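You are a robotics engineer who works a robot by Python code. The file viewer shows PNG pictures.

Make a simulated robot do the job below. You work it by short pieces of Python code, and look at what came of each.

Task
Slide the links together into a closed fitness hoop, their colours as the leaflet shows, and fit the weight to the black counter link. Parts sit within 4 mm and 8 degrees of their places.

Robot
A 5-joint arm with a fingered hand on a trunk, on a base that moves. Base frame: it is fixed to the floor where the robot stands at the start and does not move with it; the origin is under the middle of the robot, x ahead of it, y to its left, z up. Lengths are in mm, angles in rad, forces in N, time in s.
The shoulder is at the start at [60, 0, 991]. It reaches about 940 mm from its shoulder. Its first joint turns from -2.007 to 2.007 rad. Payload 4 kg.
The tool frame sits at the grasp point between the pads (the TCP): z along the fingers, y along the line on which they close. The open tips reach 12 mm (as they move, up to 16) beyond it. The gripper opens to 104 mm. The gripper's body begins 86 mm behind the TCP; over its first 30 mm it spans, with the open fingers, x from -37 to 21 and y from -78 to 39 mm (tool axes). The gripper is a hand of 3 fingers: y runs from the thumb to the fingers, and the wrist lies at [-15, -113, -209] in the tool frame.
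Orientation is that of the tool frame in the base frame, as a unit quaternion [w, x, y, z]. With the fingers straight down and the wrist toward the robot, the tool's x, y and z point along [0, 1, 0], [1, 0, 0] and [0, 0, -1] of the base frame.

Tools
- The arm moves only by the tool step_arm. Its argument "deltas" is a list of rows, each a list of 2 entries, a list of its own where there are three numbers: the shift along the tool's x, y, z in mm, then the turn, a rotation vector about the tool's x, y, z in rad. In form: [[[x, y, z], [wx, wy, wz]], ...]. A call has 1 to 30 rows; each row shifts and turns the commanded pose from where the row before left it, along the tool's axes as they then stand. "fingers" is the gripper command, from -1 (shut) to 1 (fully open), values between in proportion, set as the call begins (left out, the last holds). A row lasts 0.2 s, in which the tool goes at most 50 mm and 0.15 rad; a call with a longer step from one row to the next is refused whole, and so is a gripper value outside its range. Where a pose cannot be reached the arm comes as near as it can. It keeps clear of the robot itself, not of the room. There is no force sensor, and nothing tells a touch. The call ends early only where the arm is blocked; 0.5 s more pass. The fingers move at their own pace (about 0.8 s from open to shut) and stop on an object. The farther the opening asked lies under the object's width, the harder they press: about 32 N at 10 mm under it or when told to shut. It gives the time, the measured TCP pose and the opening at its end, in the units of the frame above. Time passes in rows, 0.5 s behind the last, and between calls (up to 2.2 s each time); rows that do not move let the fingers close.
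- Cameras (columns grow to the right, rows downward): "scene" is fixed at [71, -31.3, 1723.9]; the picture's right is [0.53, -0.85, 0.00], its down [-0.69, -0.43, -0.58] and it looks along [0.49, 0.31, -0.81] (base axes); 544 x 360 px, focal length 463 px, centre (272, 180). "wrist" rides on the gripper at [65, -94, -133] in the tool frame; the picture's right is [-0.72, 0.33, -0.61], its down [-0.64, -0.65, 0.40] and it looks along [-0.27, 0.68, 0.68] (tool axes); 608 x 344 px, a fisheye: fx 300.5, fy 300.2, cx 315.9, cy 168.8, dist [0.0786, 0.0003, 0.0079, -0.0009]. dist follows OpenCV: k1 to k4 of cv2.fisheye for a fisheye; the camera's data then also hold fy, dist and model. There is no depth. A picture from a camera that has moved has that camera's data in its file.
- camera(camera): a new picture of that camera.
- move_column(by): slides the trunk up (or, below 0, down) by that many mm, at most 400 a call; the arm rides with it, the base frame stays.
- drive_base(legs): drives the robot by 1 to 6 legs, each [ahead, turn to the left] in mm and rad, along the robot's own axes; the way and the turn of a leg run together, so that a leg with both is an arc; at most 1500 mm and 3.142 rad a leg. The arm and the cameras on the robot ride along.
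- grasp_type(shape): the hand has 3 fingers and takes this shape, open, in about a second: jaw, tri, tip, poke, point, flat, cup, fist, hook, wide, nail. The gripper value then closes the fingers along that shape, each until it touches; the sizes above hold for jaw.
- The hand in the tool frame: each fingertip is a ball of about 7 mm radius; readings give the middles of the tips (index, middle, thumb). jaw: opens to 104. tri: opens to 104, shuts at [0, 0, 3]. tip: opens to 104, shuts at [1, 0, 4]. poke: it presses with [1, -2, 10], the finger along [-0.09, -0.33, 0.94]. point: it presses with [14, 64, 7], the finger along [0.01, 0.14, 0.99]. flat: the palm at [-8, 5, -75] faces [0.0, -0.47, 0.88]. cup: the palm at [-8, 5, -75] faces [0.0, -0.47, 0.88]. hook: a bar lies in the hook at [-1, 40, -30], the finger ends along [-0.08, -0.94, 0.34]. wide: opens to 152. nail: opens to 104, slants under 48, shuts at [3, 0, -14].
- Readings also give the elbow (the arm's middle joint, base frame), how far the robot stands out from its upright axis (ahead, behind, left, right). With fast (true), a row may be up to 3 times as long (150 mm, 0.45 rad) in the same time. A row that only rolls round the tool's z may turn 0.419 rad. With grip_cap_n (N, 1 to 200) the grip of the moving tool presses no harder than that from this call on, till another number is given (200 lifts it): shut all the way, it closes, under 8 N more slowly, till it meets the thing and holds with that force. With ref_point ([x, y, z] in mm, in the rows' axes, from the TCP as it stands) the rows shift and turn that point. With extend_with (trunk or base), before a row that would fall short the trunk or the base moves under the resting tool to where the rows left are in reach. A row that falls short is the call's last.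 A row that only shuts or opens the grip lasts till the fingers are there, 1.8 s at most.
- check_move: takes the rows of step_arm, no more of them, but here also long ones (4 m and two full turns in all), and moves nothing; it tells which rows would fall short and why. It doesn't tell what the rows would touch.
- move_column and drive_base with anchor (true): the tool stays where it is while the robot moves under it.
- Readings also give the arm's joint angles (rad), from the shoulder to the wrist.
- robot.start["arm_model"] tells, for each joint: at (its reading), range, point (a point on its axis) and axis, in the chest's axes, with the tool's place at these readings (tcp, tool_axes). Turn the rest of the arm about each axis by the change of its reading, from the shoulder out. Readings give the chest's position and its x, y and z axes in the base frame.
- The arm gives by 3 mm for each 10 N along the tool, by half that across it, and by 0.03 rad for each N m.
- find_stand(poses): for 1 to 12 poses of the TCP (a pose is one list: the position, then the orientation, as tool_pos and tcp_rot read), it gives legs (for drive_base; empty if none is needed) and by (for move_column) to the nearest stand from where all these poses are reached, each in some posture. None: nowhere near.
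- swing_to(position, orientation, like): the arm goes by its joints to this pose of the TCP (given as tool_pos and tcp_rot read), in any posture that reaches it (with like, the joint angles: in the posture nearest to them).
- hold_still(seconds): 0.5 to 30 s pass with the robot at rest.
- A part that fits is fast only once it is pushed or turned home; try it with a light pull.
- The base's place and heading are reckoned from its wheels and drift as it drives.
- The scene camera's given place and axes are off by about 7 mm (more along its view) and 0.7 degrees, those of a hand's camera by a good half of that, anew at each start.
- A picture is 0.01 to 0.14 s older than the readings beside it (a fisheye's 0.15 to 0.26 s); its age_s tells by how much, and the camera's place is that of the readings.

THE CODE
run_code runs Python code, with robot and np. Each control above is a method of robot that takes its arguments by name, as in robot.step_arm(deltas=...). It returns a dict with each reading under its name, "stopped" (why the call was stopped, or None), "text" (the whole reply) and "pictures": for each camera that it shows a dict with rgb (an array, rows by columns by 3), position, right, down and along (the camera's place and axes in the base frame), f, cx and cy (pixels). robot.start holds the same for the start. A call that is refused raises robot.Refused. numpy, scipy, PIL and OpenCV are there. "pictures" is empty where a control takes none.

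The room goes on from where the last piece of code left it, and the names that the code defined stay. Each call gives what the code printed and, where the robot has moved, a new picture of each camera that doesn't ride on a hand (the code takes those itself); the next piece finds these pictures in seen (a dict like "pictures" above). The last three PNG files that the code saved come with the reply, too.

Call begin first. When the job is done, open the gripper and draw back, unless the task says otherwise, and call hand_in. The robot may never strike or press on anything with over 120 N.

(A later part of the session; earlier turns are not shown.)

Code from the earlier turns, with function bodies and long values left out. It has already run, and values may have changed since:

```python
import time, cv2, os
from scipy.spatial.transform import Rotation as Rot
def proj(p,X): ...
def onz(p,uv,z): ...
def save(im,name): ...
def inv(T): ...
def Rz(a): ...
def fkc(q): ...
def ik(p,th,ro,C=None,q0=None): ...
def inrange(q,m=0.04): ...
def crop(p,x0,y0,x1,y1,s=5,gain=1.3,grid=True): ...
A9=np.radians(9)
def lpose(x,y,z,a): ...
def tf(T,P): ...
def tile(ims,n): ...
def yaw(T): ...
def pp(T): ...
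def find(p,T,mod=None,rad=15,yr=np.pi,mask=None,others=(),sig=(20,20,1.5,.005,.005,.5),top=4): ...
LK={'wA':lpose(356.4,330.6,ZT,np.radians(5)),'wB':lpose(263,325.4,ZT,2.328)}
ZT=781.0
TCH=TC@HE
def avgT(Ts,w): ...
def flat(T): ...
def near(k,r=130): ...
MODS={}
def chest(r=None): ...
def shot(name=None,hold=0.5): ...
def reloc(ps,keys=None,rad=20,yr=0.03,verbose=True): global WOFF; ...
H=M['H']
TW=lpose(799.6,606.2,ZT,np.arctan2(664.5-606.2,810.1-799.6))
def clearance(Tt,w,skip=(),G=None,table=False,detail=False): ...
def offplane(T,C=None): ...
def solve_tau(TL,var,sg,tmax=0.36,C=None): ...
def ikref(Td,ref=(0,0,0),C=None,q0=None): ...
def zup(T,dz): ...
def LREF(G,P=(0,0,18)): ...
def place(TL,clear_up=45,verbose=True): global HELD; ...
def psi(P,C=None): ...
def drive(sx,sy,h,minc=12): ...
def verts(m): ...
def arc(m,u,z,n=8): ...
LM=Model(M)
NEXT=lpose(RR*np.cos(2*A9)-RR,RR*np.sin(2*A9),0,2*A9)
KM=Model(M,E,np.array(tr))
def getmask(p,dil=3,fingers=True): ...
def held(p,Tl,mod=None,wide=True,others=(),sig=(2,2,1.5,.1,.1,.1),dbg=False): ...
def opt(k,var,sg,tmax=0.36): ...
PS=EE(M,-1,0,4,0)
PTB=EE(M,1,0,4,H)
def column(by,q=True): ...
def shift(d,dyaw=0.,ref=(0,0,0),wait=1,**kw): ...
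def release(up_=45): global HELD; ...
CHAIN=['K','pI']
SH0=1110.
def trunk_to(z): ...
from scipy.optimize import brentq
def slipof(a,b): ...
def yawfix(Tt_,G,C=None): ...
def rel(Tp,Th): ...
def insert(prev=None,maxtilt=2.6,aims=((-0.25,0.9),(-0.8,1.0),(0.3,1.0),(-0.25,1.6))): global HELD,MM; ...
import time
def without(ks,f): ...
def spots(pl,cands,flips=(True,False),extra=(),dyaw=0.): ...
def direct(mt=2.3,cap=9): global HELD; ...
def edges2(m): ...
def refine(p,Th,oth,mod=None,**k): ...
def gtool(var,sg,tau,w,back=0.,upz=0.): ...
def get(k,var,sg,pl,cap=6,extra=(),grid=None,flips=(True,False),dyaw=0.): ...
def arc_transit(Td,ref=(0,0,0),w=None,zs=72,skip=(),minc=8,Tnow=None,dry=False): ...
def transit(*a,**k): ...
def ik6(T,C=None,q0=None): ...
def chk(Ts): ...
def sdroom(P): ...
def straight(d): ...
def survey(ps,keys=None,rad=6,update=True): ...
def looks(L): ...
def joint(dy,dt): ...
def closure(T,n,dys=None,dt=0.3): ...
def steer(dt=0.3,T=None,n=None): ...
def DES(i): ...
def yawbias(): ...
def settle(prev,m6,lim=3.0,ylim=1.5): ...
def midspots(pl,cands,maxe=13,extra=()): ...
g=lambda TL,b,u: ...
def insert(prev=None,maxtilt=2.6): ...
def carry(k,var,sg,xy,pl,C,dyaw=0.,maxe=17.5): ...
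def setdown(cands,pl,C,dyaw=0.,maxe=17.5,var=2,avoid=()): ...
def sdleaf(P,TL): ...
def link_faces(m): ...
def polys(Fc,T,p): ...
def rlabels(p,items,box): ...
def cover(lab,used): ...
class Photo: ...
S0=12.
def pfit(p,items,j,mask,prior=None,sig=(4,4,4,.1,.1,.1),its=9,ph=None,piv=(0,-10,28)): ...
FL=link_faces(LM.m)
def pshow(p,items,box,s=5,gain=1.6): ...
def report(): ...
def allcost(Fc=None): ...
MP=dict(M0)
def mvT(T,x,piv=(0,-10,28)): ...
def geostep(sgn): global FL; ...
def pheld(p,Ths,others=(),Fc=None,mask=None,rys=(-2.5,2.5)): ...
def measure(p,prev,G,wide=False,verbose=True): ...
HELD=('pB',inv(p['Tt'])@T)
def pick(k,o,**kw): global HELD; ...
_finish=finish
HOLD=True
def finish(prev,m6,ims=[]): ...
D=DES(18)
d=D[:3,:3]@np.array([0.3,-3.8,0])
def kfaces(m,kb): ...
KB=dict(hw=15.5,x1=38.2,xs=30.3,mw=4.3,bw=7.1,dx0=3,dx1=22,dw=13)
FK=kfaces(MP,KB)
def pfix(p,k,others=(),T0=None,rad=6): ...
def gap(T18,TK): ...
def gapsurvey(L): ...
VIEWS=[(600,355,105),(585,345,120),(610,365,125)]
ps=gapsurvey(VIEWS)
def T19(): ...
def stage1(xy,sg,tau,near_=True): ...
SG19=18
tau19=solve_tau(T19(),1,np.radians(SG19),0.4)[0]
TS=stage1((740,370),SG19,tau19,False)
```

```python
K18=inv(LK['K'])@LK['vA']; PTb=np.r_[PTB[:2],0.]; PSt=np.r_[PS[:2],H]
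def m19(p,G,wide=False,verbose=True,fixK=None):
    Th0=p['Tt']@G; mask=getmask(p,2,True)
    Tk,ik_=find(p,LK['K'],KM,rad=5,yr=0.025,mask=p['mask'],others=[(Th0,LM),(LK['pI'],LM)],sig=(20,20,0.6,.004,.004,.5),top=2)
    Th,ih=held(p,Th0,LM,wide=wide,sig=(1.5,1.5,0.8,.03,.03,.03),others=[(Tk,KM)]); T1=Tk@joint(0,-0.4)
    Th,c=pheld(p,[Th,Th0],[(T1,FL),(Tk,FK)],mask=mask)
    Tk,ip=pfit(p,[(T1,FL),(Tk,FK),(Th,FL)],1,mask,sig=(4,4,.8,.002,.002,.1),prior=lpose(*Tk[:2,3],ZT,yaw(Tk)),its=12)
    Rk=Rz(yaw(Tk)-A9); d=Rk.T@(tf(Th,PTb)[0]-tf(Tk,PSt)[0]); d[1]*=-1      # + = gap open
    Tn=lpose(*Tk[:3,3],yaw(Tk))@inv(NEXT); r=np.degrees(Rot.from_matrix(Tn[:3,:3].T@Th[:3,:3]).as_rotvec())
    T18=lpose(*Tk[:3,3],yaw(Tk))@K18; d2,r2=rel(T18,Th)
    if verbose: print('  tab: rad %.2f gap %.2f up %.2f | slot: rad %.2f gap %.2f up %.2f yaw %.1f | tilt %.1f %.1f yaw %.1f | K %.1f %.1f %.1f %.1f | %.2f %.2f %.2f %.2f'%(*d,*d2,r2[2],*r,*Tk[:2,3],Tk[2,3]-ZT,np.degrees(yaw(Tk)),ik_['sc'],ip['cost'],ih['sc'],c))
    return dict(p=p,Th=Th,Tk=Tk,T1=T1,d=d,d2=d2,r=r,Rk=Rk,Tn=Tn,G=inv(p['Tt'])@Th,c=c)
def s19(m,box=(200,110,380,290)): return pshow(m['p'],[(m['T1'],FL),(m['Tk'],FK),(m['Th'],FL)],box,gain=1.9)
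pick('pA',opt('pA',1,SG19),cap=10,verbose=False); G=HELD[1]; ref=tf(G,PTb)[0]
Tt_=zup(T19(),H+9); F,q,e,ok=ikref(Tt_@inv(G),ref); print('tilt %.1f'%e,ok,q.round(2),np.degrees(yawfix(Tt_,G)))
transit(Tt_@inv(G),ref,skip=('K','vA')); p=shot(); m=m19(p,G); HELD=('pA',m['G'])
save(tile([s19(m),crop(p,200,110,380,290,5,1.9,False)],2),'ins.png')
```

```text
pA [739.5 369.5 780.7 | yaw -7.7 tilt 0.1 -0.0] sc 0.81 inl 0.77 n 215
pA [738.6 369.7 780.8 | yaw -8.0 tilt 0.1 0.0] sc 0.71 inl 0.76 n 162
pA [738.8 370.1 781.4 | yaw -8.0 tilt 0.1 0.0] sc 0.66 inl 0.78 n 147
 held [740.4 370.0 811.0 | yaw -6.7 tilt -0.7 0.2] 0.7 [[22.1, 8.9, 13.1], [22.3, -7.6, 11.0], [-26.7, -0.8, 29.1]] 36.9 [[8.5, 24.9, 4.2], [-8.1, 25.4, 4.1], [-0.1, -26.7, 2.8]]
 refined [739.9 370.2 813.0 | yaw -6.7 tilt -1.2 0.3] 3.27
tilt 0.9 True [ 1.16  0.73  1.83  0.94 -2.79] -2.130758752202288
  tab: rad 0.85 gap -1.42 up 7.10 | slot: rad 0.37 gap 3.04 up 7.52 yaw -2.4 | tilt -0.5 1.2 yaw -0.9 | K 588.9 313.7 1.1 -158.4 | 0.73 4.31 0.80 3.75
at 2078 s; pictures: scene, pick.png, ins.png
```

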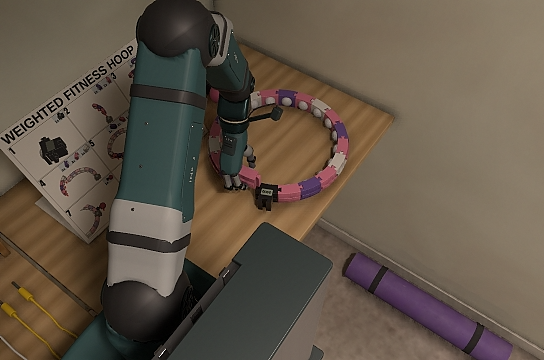

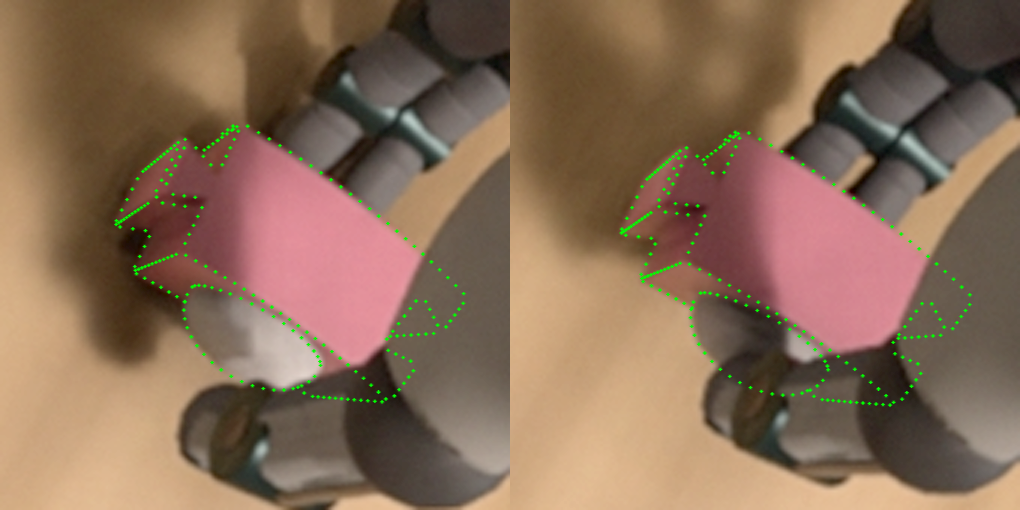

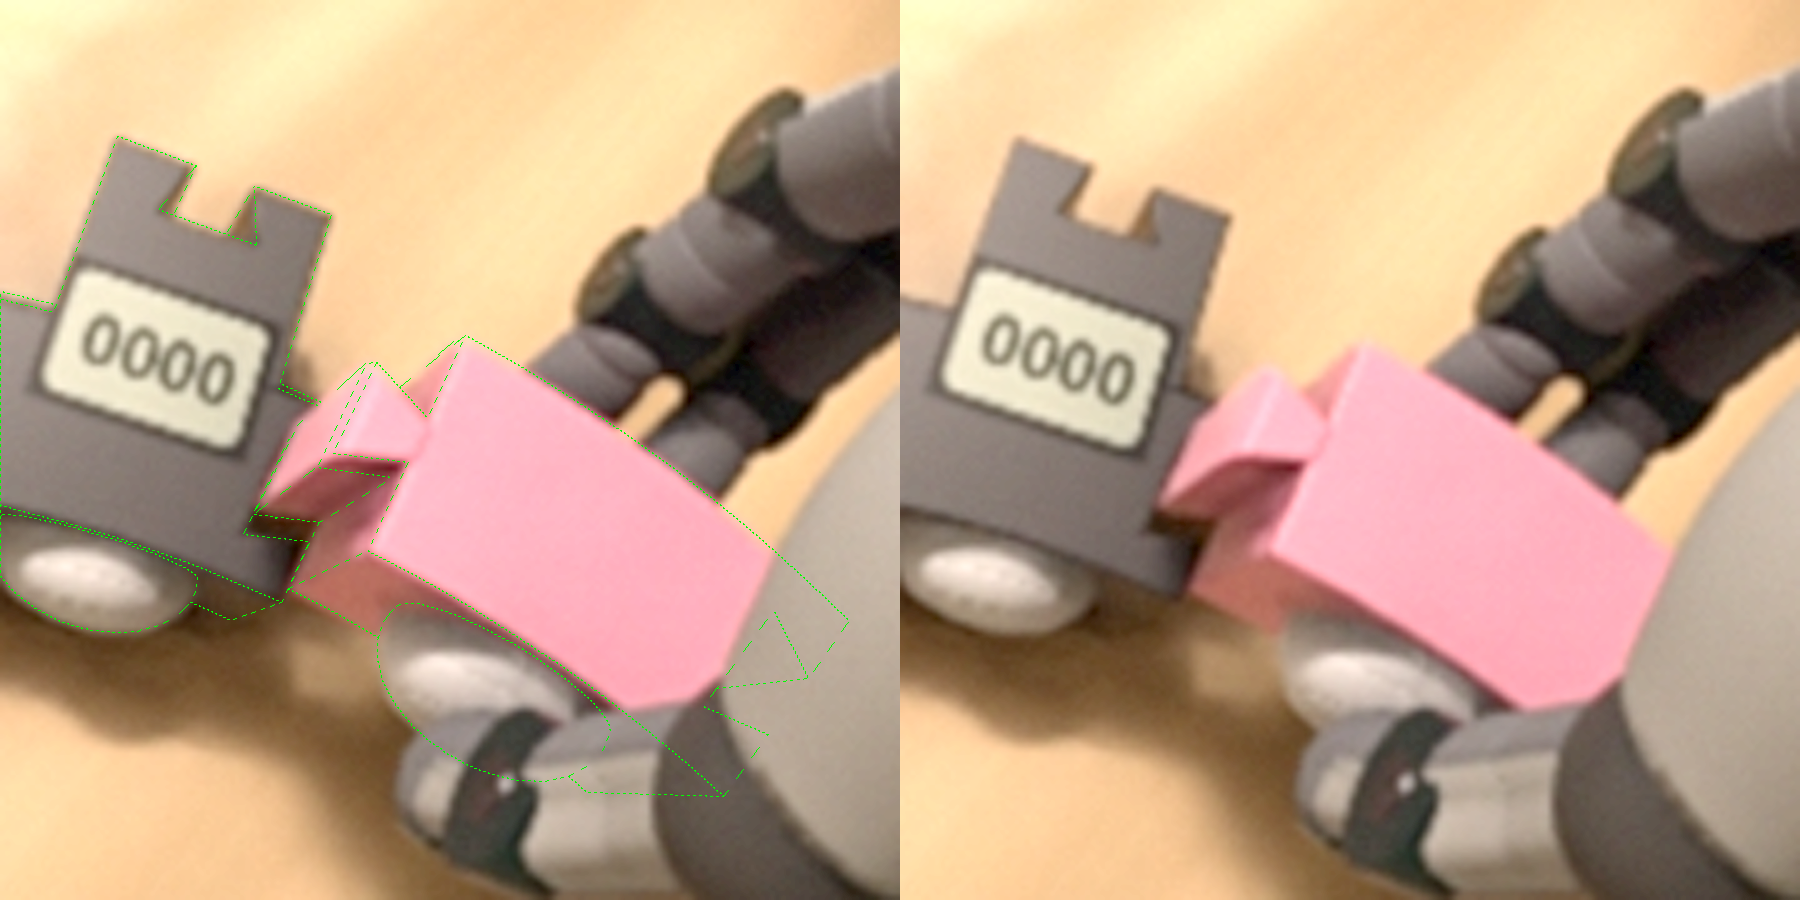

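```python
def calib(frames,names,P,build,its=6,sp=0.6):
    """frames: dict(p,mask,T=[..],kind=[..],flat=[..],fit=[..]); build(P)->dict kind->faces"""
    P0=dict(P); n=len(names)
    for it_ in range(its):
        sgn=1 if it_%2 else -1; F0=build(P); Fs=[build({**P,g:P[g]+0.25*sgn}) for g in names]; hs=np.array([.2,.2,.6,.008,.008,.008])*sgn
        Hs=np.diag(np.full(n,1/sp**2)); b=np.array([(P[g]-P0[g])/sp**2 for g in names]); back=[]; tot=0
        for D in frames:
            Ts=D['T']; mkit=lambda F:[(T,F[k]) for T,k in zip(Ts,D['kind'])]; it=mkit(F0); ph=Photo(D['p'],it,D['fit'],D['mask']); r=ph.res(it); J=[]; m_=6*len(D['fit'])
            for j in D['fit']:
                for k in range(6): x=np.zeros(6); x[k]=hs[k]; i2=list(it); i2[j]=(mvT(Ts[j],x),it[j][1]); J.append((ph.res(i2)-r)/hs[k])
            for Fc in Fs: J.append((ph.res(mkit(Fc))-r)/(0.25*sgn))
            w=np.sqrt(6/((r**2).sum((1,2))+S0))[:,None,None]; tot+=np.log((r**2).sum((1,2))+S0).mean(); J=np.stack([(x*w).ravel() for x in J],1).astype(float); rf=(r*w).ravel(); A=J.T@J; g_=J.T@rf
            for a,j in enumerate(D['fit']):
                if D['flat'][j]:
                    Tp=Ts[j]; e=np.r_[Tp[2,3]-ZT,Rot.from_matrix(Tp[:3,:3]@flat(Tp)[:3,:3].T).as_rotvec()[:2]]; s2=1/np.array([0.5,.003,.003])**2; ii=6*a+np.arange(2,5); A[ii,ii]+=s2; g_[ii]+=s2*e
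            A[:m_,:m_]+=np.diag(1/np.tile([4,4,4,.1,.1,.1],len(D['fit']))**2); Ai=np.linalg.inv(A[:m_,:m_])
            Hs=Hs+A[m_:,m_:]-A[m_:,:m_]@Ai@A[:m_,m_:]; b=b+g_[m_:]-A[m_:,:m_]@Ai@g_[:m_]; back.append((Ai,g_[:m_],A[:m_,m_:]))
        dg=-np.linalg.solve(Hs,b)*1.4
        for g,d in zip(names,dg): P[g]+=d
        for D,(Ai,g_,B_) in zip(frames,back):
            x=-Ai@(g_*1.4+B_@dg)
            for a,j in enumerate(D['fit']): D['T'][j]=mvT(D['T'][j],x[6*a:6*a+6])
        print('%.3f'%(tot/len(frames)),end=' ')
    print({g:'%.2f>%.2f'%(P0[g],P[g]) for g in names})
FRM=[dict(p=p,mask=getmask(p,2,True),T=[m['T1'],m['Tk'],m['Th']],kind='LKL',flat=[1,1,0],fit=[1,2])]
for q in ps:
    a=pfix(q,'vA')[0]; b=pfix(q,'K')[0]; FRM.append(dict(p=q,mask=getmask(q,2,True),T=[a@inv(joint(0,0.2)),a,b@joint(0,-0.4),b],kind='LLLK',flat=[1,1,1,1],fit=[1,3]))
PP={**MP,**KB}; bld=lambda P:dict(L=link_faces(P),K=kfaces(P,P)); t0=time.time()
calib(FRM,['w','n','l','w2','n2','l2','ht','hw','x1','xs','mw','bw'],PP,bld,8); print(time.time()-t0)
for D in FRM[1:]: print(gap(D['T'][1],D['T'][3]).round(2))
```

```text
4.215 4.140 4.100 4.087 4.077 4.073 4.076 4.069 {'w': '12.78>12.06', 'n': '7.19>6.33', 'l': '7.54>7.95', 'w2': '10.83>9.99', 'n2': '5.14>3.80', 'l2': '7.19>6.87', 'ht': '4.67>2.50', 'hw': '15.50>15.96', 'x1': '38.20>38.59', 'xs': '30.30>30.21', 'mw': '4.30>4.25', 'bw': '7.10>6.90'}
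31.276513814926147
[-1.22 -1.97  1.47]
[-1.39 -1.67  1.33]
[-1.23 -1.73  1.5 ]
at 2078 s; pictures: none, as the robot has not moved
```

```python
MP.update({k:PP[k] for k in MP}); KB.update({k:PP[k] for k in KB}); FL=link_faces(MP); FK=kfaces(MP,KB)
K18=avgT([inv(flat(D['T'][3]))@flat(D['T'][1]) for D in FRM[1:]],[1/3]*3)
def servo19(m,aim=(0,0.45,1.8),yb=-0.9,tol=(0.28,0.35),n=14):
    global HELD
    stuck=False
    for it in range(n):
        e=np.array(aim)-m['d']; ey=yb-m['r'][2]
        if abs(e[0])<tol[0] and abs(e[1])<tol[1] and abs(e[2])<1.0 and abs(ey)<0.6: return m
        g=0.95 if np.linalg.norm(e[:2])>1.2 else 0.4 if stuck else 0.7; d0=m['d'].copy()
        if abs(e[2])<0.7: e[2]=0
        shift(m['Rk']@(e*[g,-g,1]),np.radians(ey)*0.85 if abs(ey)>0.5 else 0,tf(m['G'],PTb)[0])
        p=shot(); m=m19(p,m['G']); HELD=('pA',m['G']); stuck=np.linalg.norm((m['d']-d0)[:2])<0.25
    print('not converged'); return m
m=m19(p,m['G']); m=servo19(m,(0,0.45,3.0))
save(tile([s19(m),crop(m['p'],200,110,380,290,5,1.9,False)],2),'ins.png')
```

```text
tab: rad 1.02 gap -0.93 up 6.82 | slot: rad 1.85 gap 2.74 up 7.34 yaw -1.8 | tilt -0.6 1.1 yaw -0.3 | K 588.7 313.7 -0.1 -158.6 | 0.73 4.03 0.80 3.70
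  tab: rad 0.24 gap 1.52 up 2.32 | slot: rad 1.31 gap 0.09 up 2.50 yaw -2.3 | tilt -0.2 1.4 yaw -0.9 | K 588.4 313.8 -0.6 -158.5 | 0.74 3.89 0.79 3.55
  tab: rad -0.06 gap 0.30 up 1.68 | slot: rad 0.76 gap 1.19 up 1.72 yaw -2.2 | tilt -0.1 1.6 yaw -0.8 | K 588.1 313.6 -0.4 -158.6 | 0.76 4.03 0.81 3.64
  tab: rad -0.15 gap 0.41 up 3.47 | slot: rad 0.68 gap 1.06 up 3.58 yaw -2.3 | tilt -0.1 1.5 yaw -0.8 | K 588.3 313.8 -0.1 -158.6 | 0.75 3.94 0.79 3.54
at 2082 s; pictures: scene, ins.png
```

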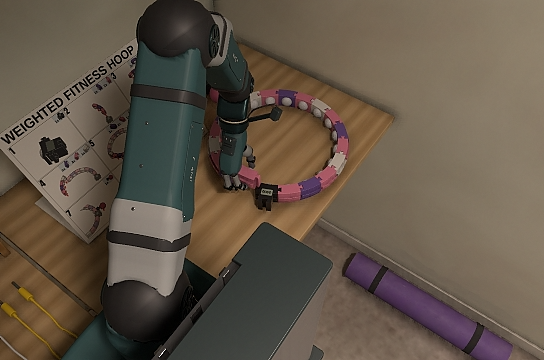

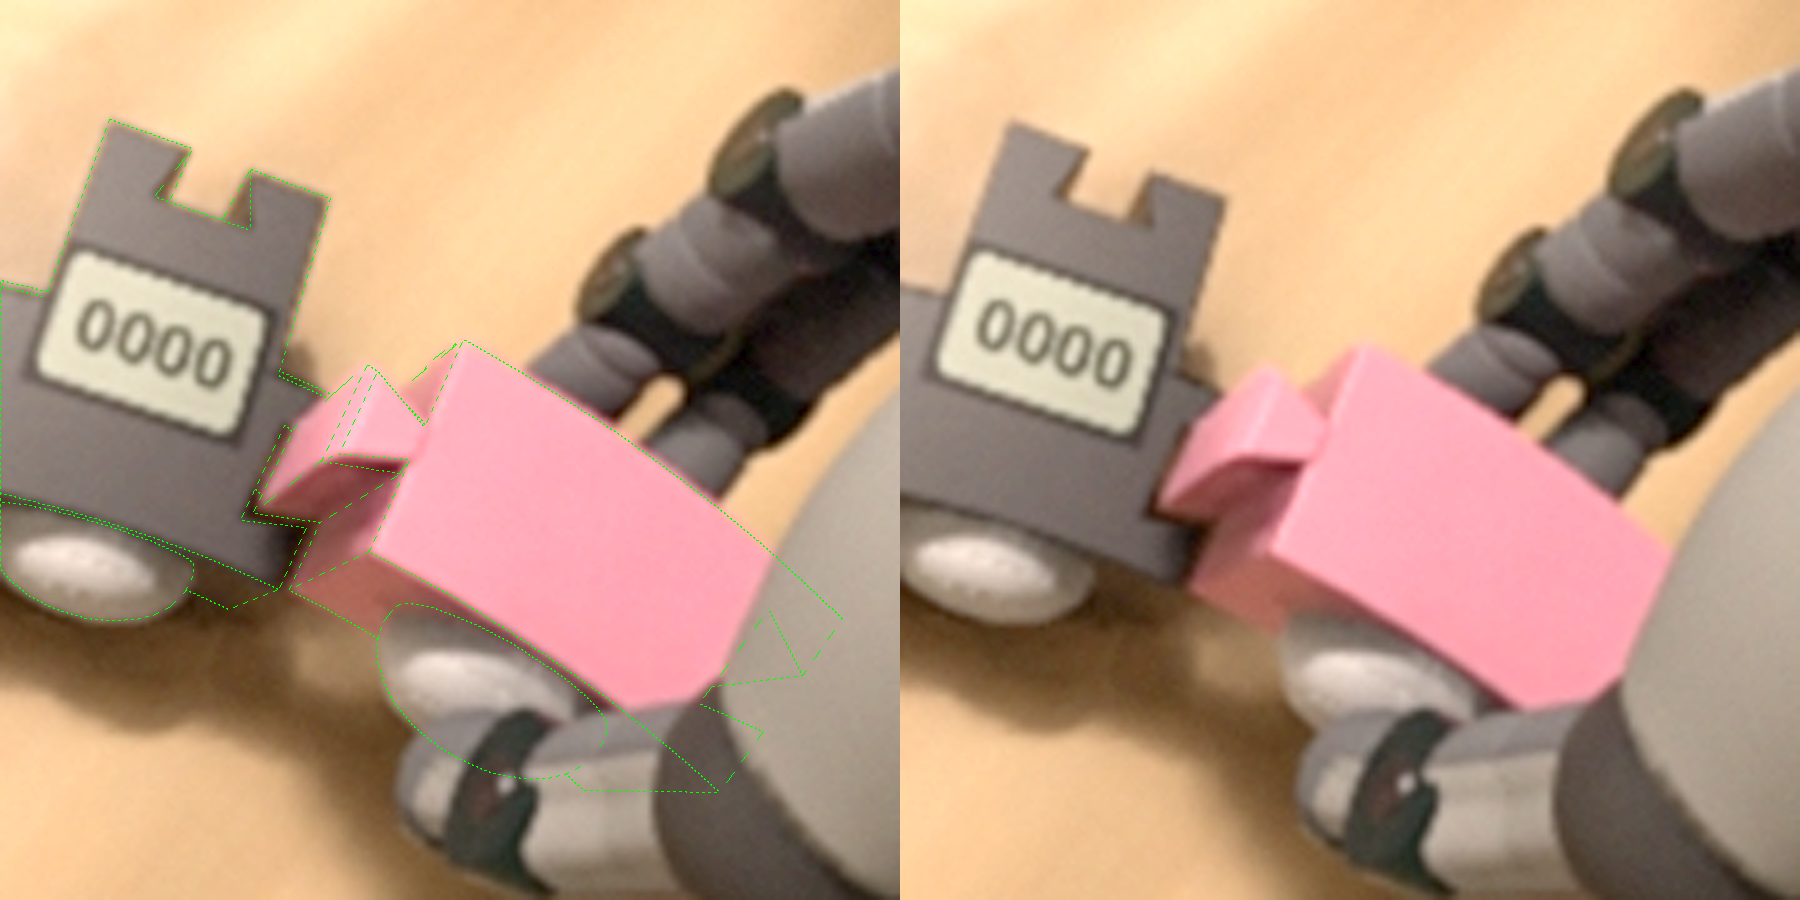

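```python
m0=m
def sl19(a,b):
    S=inv(a['G'])@b['G']; return (tf(S,PTb)[0]-PTb).round(1),(tf(S,PS)[0]-PS).round(1),np.degrees(Rot.from_matrix(S[:3,:3]).as_rotvec()).round(1)
column(-6); p=shot(); m=m19(p,m['G']); print(sl19(m0,m))
save(tile([s19(m),crop(m['p'],200,110,380,290,5,1.9,False)],2),'ins.png')
```

```text
tab: rad -0.05 gap 0.47 up -2.43 | slot: rad 0.85 gap 1.04 up -2.27 yaw -2.2 | tilt -0.2 1.5 yaw -0.8 | K 588.8 313.8 0.4 -158.7 | 0.75 3.91 0.82 3.61
(array([ 0.1, -0. , -0. ]), array([ 0., -0.,  0.]), array([-0. , -0.1, -0. ]))
at 2083 s; pictures: scene, ins.png
```

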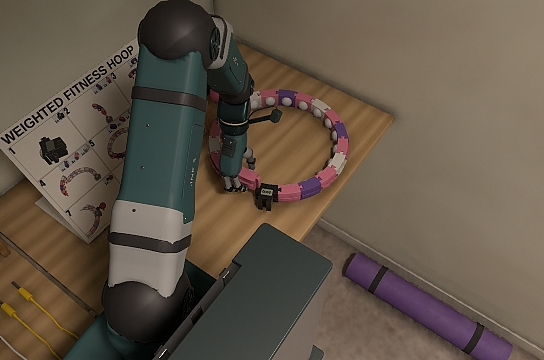

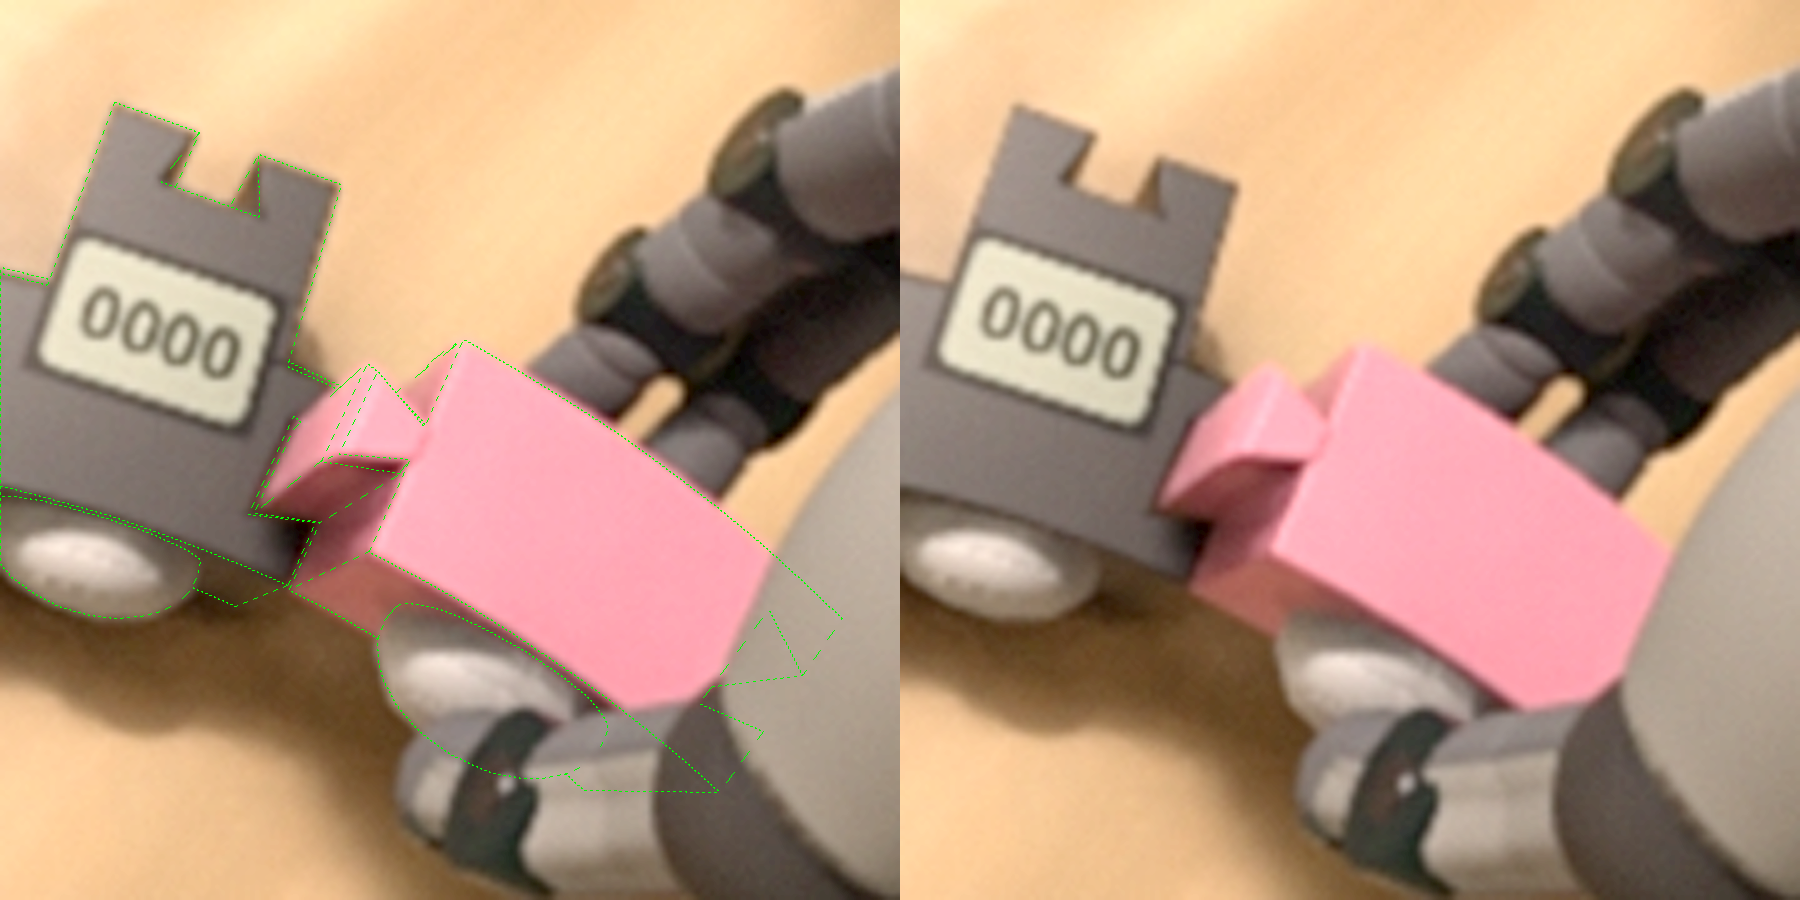

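```python
ims=[]
for dz in (3,4,6,9):
    column(-dz); p=shot(); m=m19(p,m['G']); s=sl19(m0,m); print(s); ims.append(crop(p,200,110,380,290,3,1.7,False))
    if max(np.abs(s[0]).max(),np.abs(s[1]).max())>2.0 or np.abs(s[2]).max()>3: print('stop'); break
save(tile(ims,2),'ins.png')
```

```text
tab: rad -0.31 gap 0.68 up -5.46 | slot: rad 0.94 gap 0.81 up -4.63 yaw -1.9 | tilt -0.9 1.7 yaw -0.5 | K 588.5 313.7 -0.4 -159.0 | 0.74 3.96 0.83 3.75
(array([-0. , -0.4, -0.4]), array([-0.1, -0.4,  0.3]), array([-0.8,  0.1, -0. ]))
  tab: rad -0.60 gap 0.72 up -9.61 | slot: rad 0.16 gap 0.62 up -8.54 yaw -2.5 | tilt -1.2 1.7 yaw -1.0 | K 587.6 313.5 -0.5 -158.7 | 0.77 3.94 0.84 3.78
(array([-0.1, -0.7,  0.2]), array([-0.4, -0.7,  1.1]), array([-1.1,  0.1, -0.3]))
  tab: rad -0.37 gap 0.71 up -15.92 | slot: rad 0.82 gap 0.76 up -14.48 yaw -2.0 | tilt -1.6 1.5 yaw -0.5 | K 588.1 313.9 -0.1 -159.1 | 0.77 3.89 0.85 3.88
(array([-0.1, -0.8, -0.5]), array([-0.4, -0.7,  0.9]), array([-1.4, -0. , -0.3]))
  tab: rad -0.51 gap 0.49 up -24.34 | slot: rad 1.75 gap 1.12 up -22.96 yaw -0.7 | tilt -1.6 1.7 yaw 0.7 | K 588.6 313.9 -0.7 -159.6 | 0.79 3.89 0.87 3.98
(array([-0.6, -0.9, -0. ]), array([-0.2, -0.8,  1.3]), array([-1.4,  0.2,  0.5]))
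at 2088 s; pictures: scene, ins.png
```

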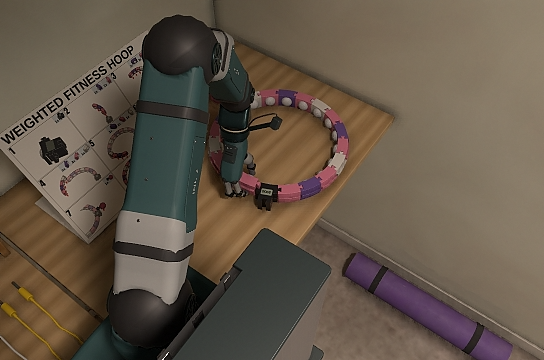

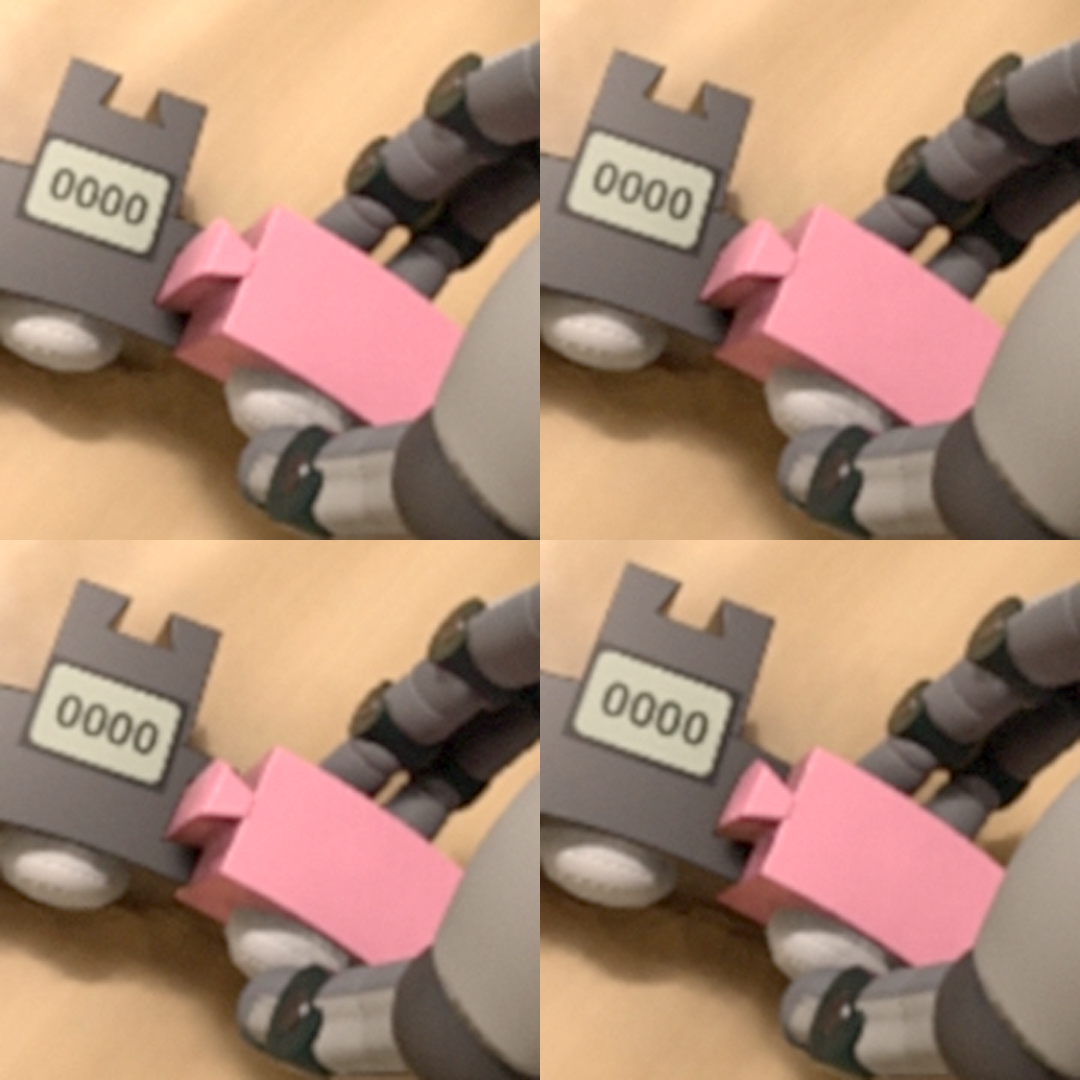

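```python
ims=[]
for dz in (7,7.0):
    column(-dz); p=shot(); m=m19(p,m['G']); s=sl19(m0,m); print(s); ims.append(crop(p,200,110,380,290,3,1.7,False))
assert m['d'][2]<-35
HELD=('pA',m['G']); LK['K']=flat(m['Tk']); LK['pA']=flat(m['Th']); release(12); CHAIN.append('pA'); trunk_to(SH0+15)
ps=looks([(600,355,95),(585,400,120)])
save(tile(ims,2),'ins.png'); save(tile([crop(q,100,0,380,300,3,1.5,False) for q in ps],2),'v2.png')
```

```text
tab: rad -0.75 gap -0.04 up -30.67 | slot: rad 0.29 gap 1.37 up -29.39 yaw -2.0 | tilt -1.5 1.5 yaw -0.5 | K 587.8 314.3 0.1 -158.3 | 0.81 4.20 0.91 3.86
(array([-0.8, -0.6,  0.7]), array([-0.2, -0.6,  1.9]), array([-1.3, -0. ,  0.6]))
  tab: rad -0.67 gap -0.48 up -36.53 | slot: rad 0.52 gap 1.85 up -36.60 yaw -1.6 | tilt 0.0 1.3 yaw -0.2 | K 587.5 314.3 -0.5 -158.5 | 0.85 4.19 0.94 3.64
(array([-0.8, -0.1,  1.6]), array([-0.2, -0.1,  1.5]), array([ 0.1, -0.2,  0.7]))
at 2102 s; pictures: scene, ins.png, v2.png
```

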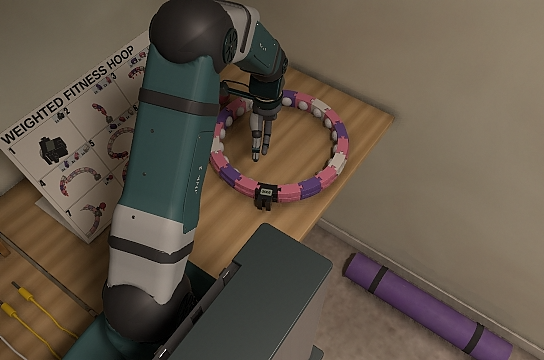

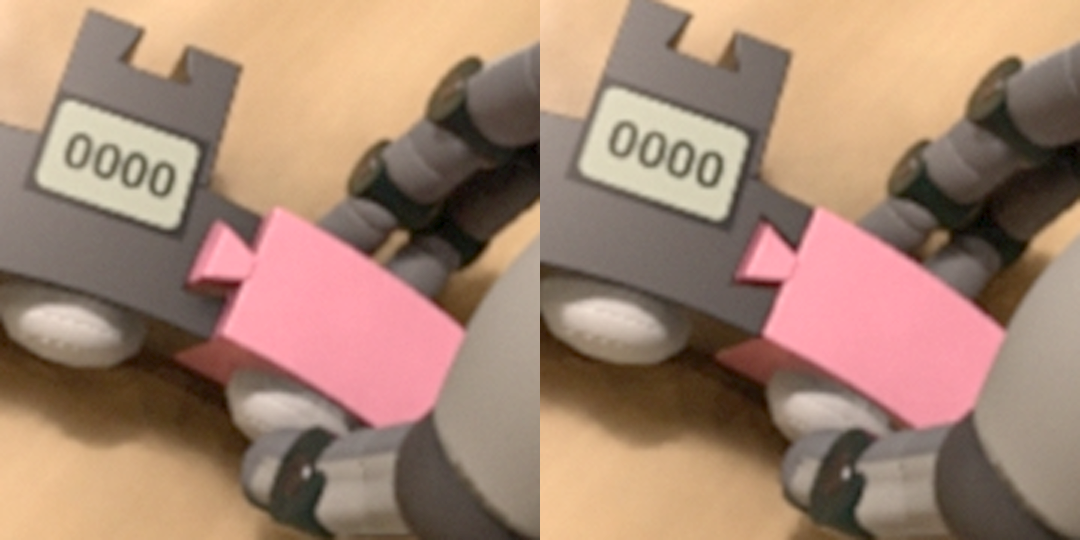

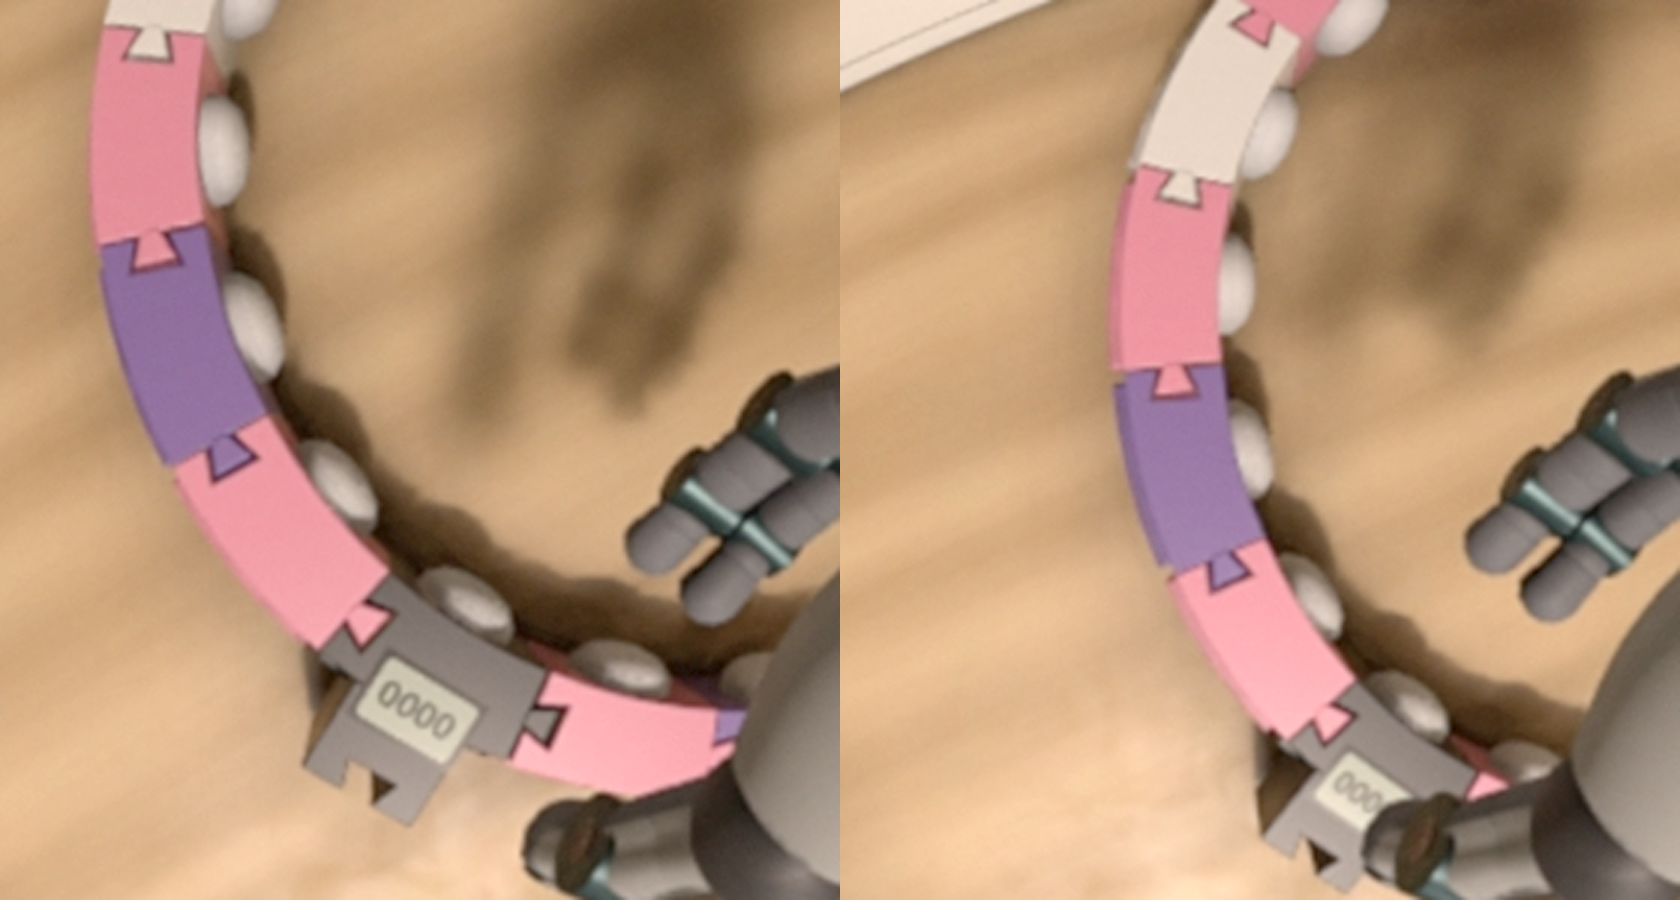

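```python
straight(-150)
drive(568,0,40)
ps=looks([(640,300,150),(760,460,150)]); reloc(ps,CHAIN)
WV=looks([(800,640,110),(790,630,100,0.7),(815,625,100,-0.6),(800,600,110)])
ims=[]
for q in WV:
    c=proj(q,TW[:3,3]+TW[:3,0]*25+[0,0,25])[0].astype(int); b=(max(c[0]-75,0),max(c[1]-75,0),c[0]+75,c[1]+75); print(q['position'].round(),b); ims.append(crop(q,*b,6,2.0))
save(tile(ims,2),'v2.png')
```

```text
shoulder [ 167.   86. 1124.] heading 87.8
legs [[0.0, -1.71], [362.81, 0.0], [0.0, 0.88]] room 20
shoulder [ 573.    4. 1125.] heading 40.8
   K [-3.4  9.8  1. ] 0.6 0.65
   pI [-3.7 10.5  0.9] 0.4 0.82
   vD [-2.6 11.4  0.8] 0.4 0.71
   pD [-2.5 12.3  1.2] 0.6 0.74
   wB [-7.6 15.8  0.2] 0.7 0.64
   pJ [-9.7 15.1 -0.1] 1.6 0.67
   vA [-6.5  8.7 -0.1] -0.1 0.71
   pA [-5.3  9.3  1. ] 0.8 0.74
   K [-4.  10.1 -0.7] 0.7 0.69
   pI [-3.3 10.3  0.3] 0.8 0.76
   wC [-4.  16.1  0.1] 0.9 0.81
   vE [-5.8 15.5 -0. ] -0.1 0.73
   wB [-6.7 16.4  0.5] 0.5 0.66
   pJ [-9.1 15.4  1.4] 1.9 0.76
   vC [-10.7  14.5   1. ] 1.3 0.72
   pF [-8.3 11.9  0.3] 2.4 0.69
   wA [-7.1 11.4 -0.1] 1.1 0.67
   pB [-7.6 10.9  0.8] 3.0 0.71
   vA [-6.7  8.5 -0.3] 0.1 0.68
   pA [-5.3  9.8  0.2] 1.2 0.72
reloc n=20 shift [  6.  -12.1] rot -1.14 res 0.8
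skip (800, 640, 110) transit unreachable [-0.442  1.455  0.215  1.318 -0.096] e=8
skip (790, 630, 100, 0.7) transit unreachable [-0.514  1.471  0.215  1.223 -0.733] e=1
skip (800, 600, 110) transit unreachable [-0.416  1.504  0.126  1.511 -0.101] e=0
[ 819.  644. 1046.] (np.int64(137), np.int64(94), np.int64(287), np.int64(244))
at 2124 s; pictures: scene, v2.png
```

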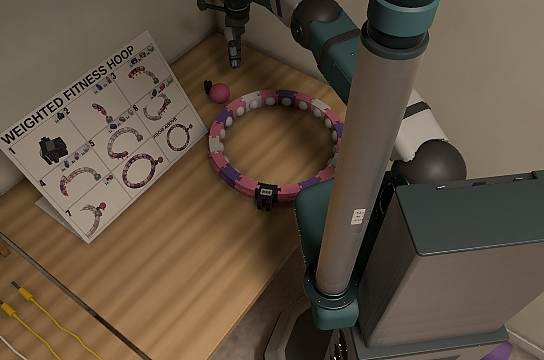

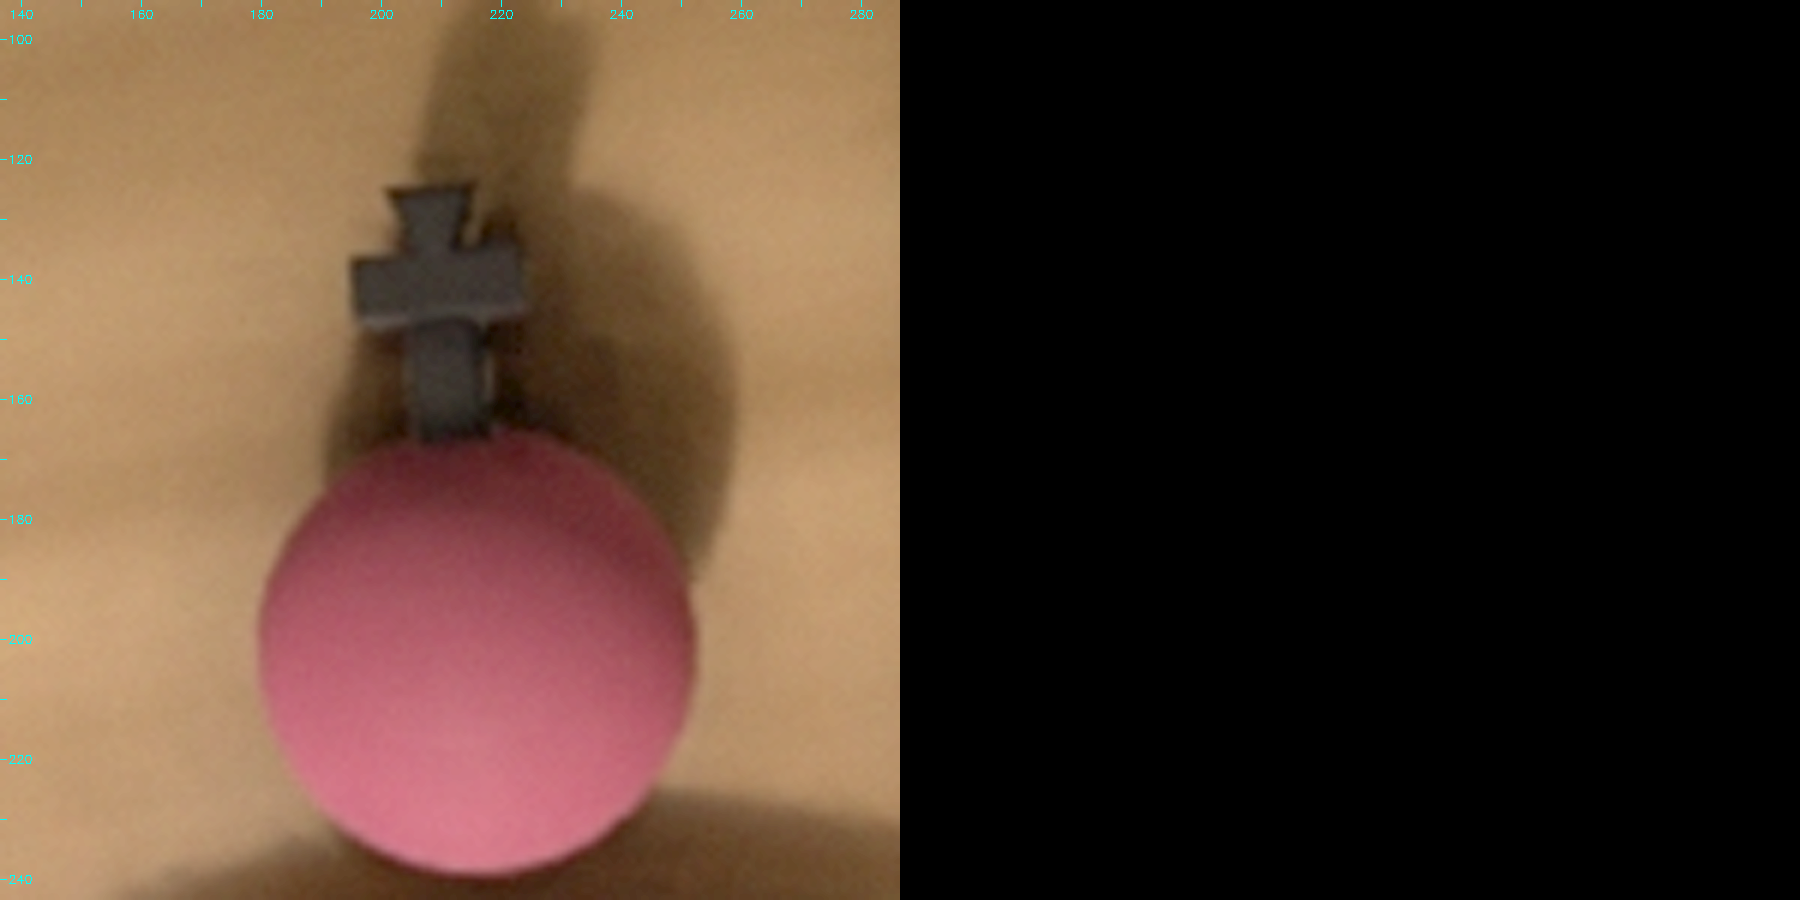

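```python
q=WV[0]
pts=np.array([onz(q,(137+u/6-.5,94+v/6-.5),ZT+37.5)[0] for u,v in ((398,197),(466,193),(412,254),(455,252),(355,263),(522,247),(358,318),(526,312))]); print(tf(inv(TW),pts).round(1))
def wlook(P,th,ro):
    qq,ok=ik(np.array(P,float),th,ro); assert inrange(qq,0.03) and qq[2]>0.35,qq
    transit(chest()@fkc(qq)); return shot()
for P,th,ro in (((835,545,ZT+95),0.35,0.0),((870,600,ZT+90),0.2,0.0),((850,600,ZT+90),0.1,0.9),((770,575,ZT+100),0.15,-0.9)):
    try: WV.append(wlook(P,th,ro))
    except Exception as ex: print(P,ex); assert 'stopped' not in str(ex)
ims=[]
for q in WV[1:]:
    c=proj(q,TW[:3,3]+TW[:3,0]*25+[0,0,25])[0].astype(int); b=(max(c[0]-75,0),max(c[1]-75,0),c[0]+75,c[1]+75); print(tf(inv(TW),q['position']).round(),b); ims.append(cv2.resize(crop(q,*b,6,2.0),(900,900)))
save(tile(ims,2),'v2.png')
```

```text
[[ 58.    3.6  37.5]
 [ 57.9  -4.8  37.5]
 [ 50.9   2.4  37.5]
 [ 50.7  -2.9  37.5]
 [ 50.5   9.5  37.5]
 [ 50.7 -11.1  37.5]
 [ 43.8   9.7  37.5]
 [ 42.6 -10.9  37.5]]
[[-86.  36. 249.]] (np.int64(179), np.int64(43), np.int64(329), np.int64(193))
[[ -0.   3. 251.]] (np.int64(128), np.int64(89), np.int64(278), np.int64(239))
[[ 50. -25. 258.]] (np.int64(145), np.int64(145), np.int64(295), np.int64(295))
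[[-104.   77.  257.]] (np.int64(265), np.int64(143), np.int64(415), np.int64(293))
at 2135 s; pictures: scene, v2.png
```

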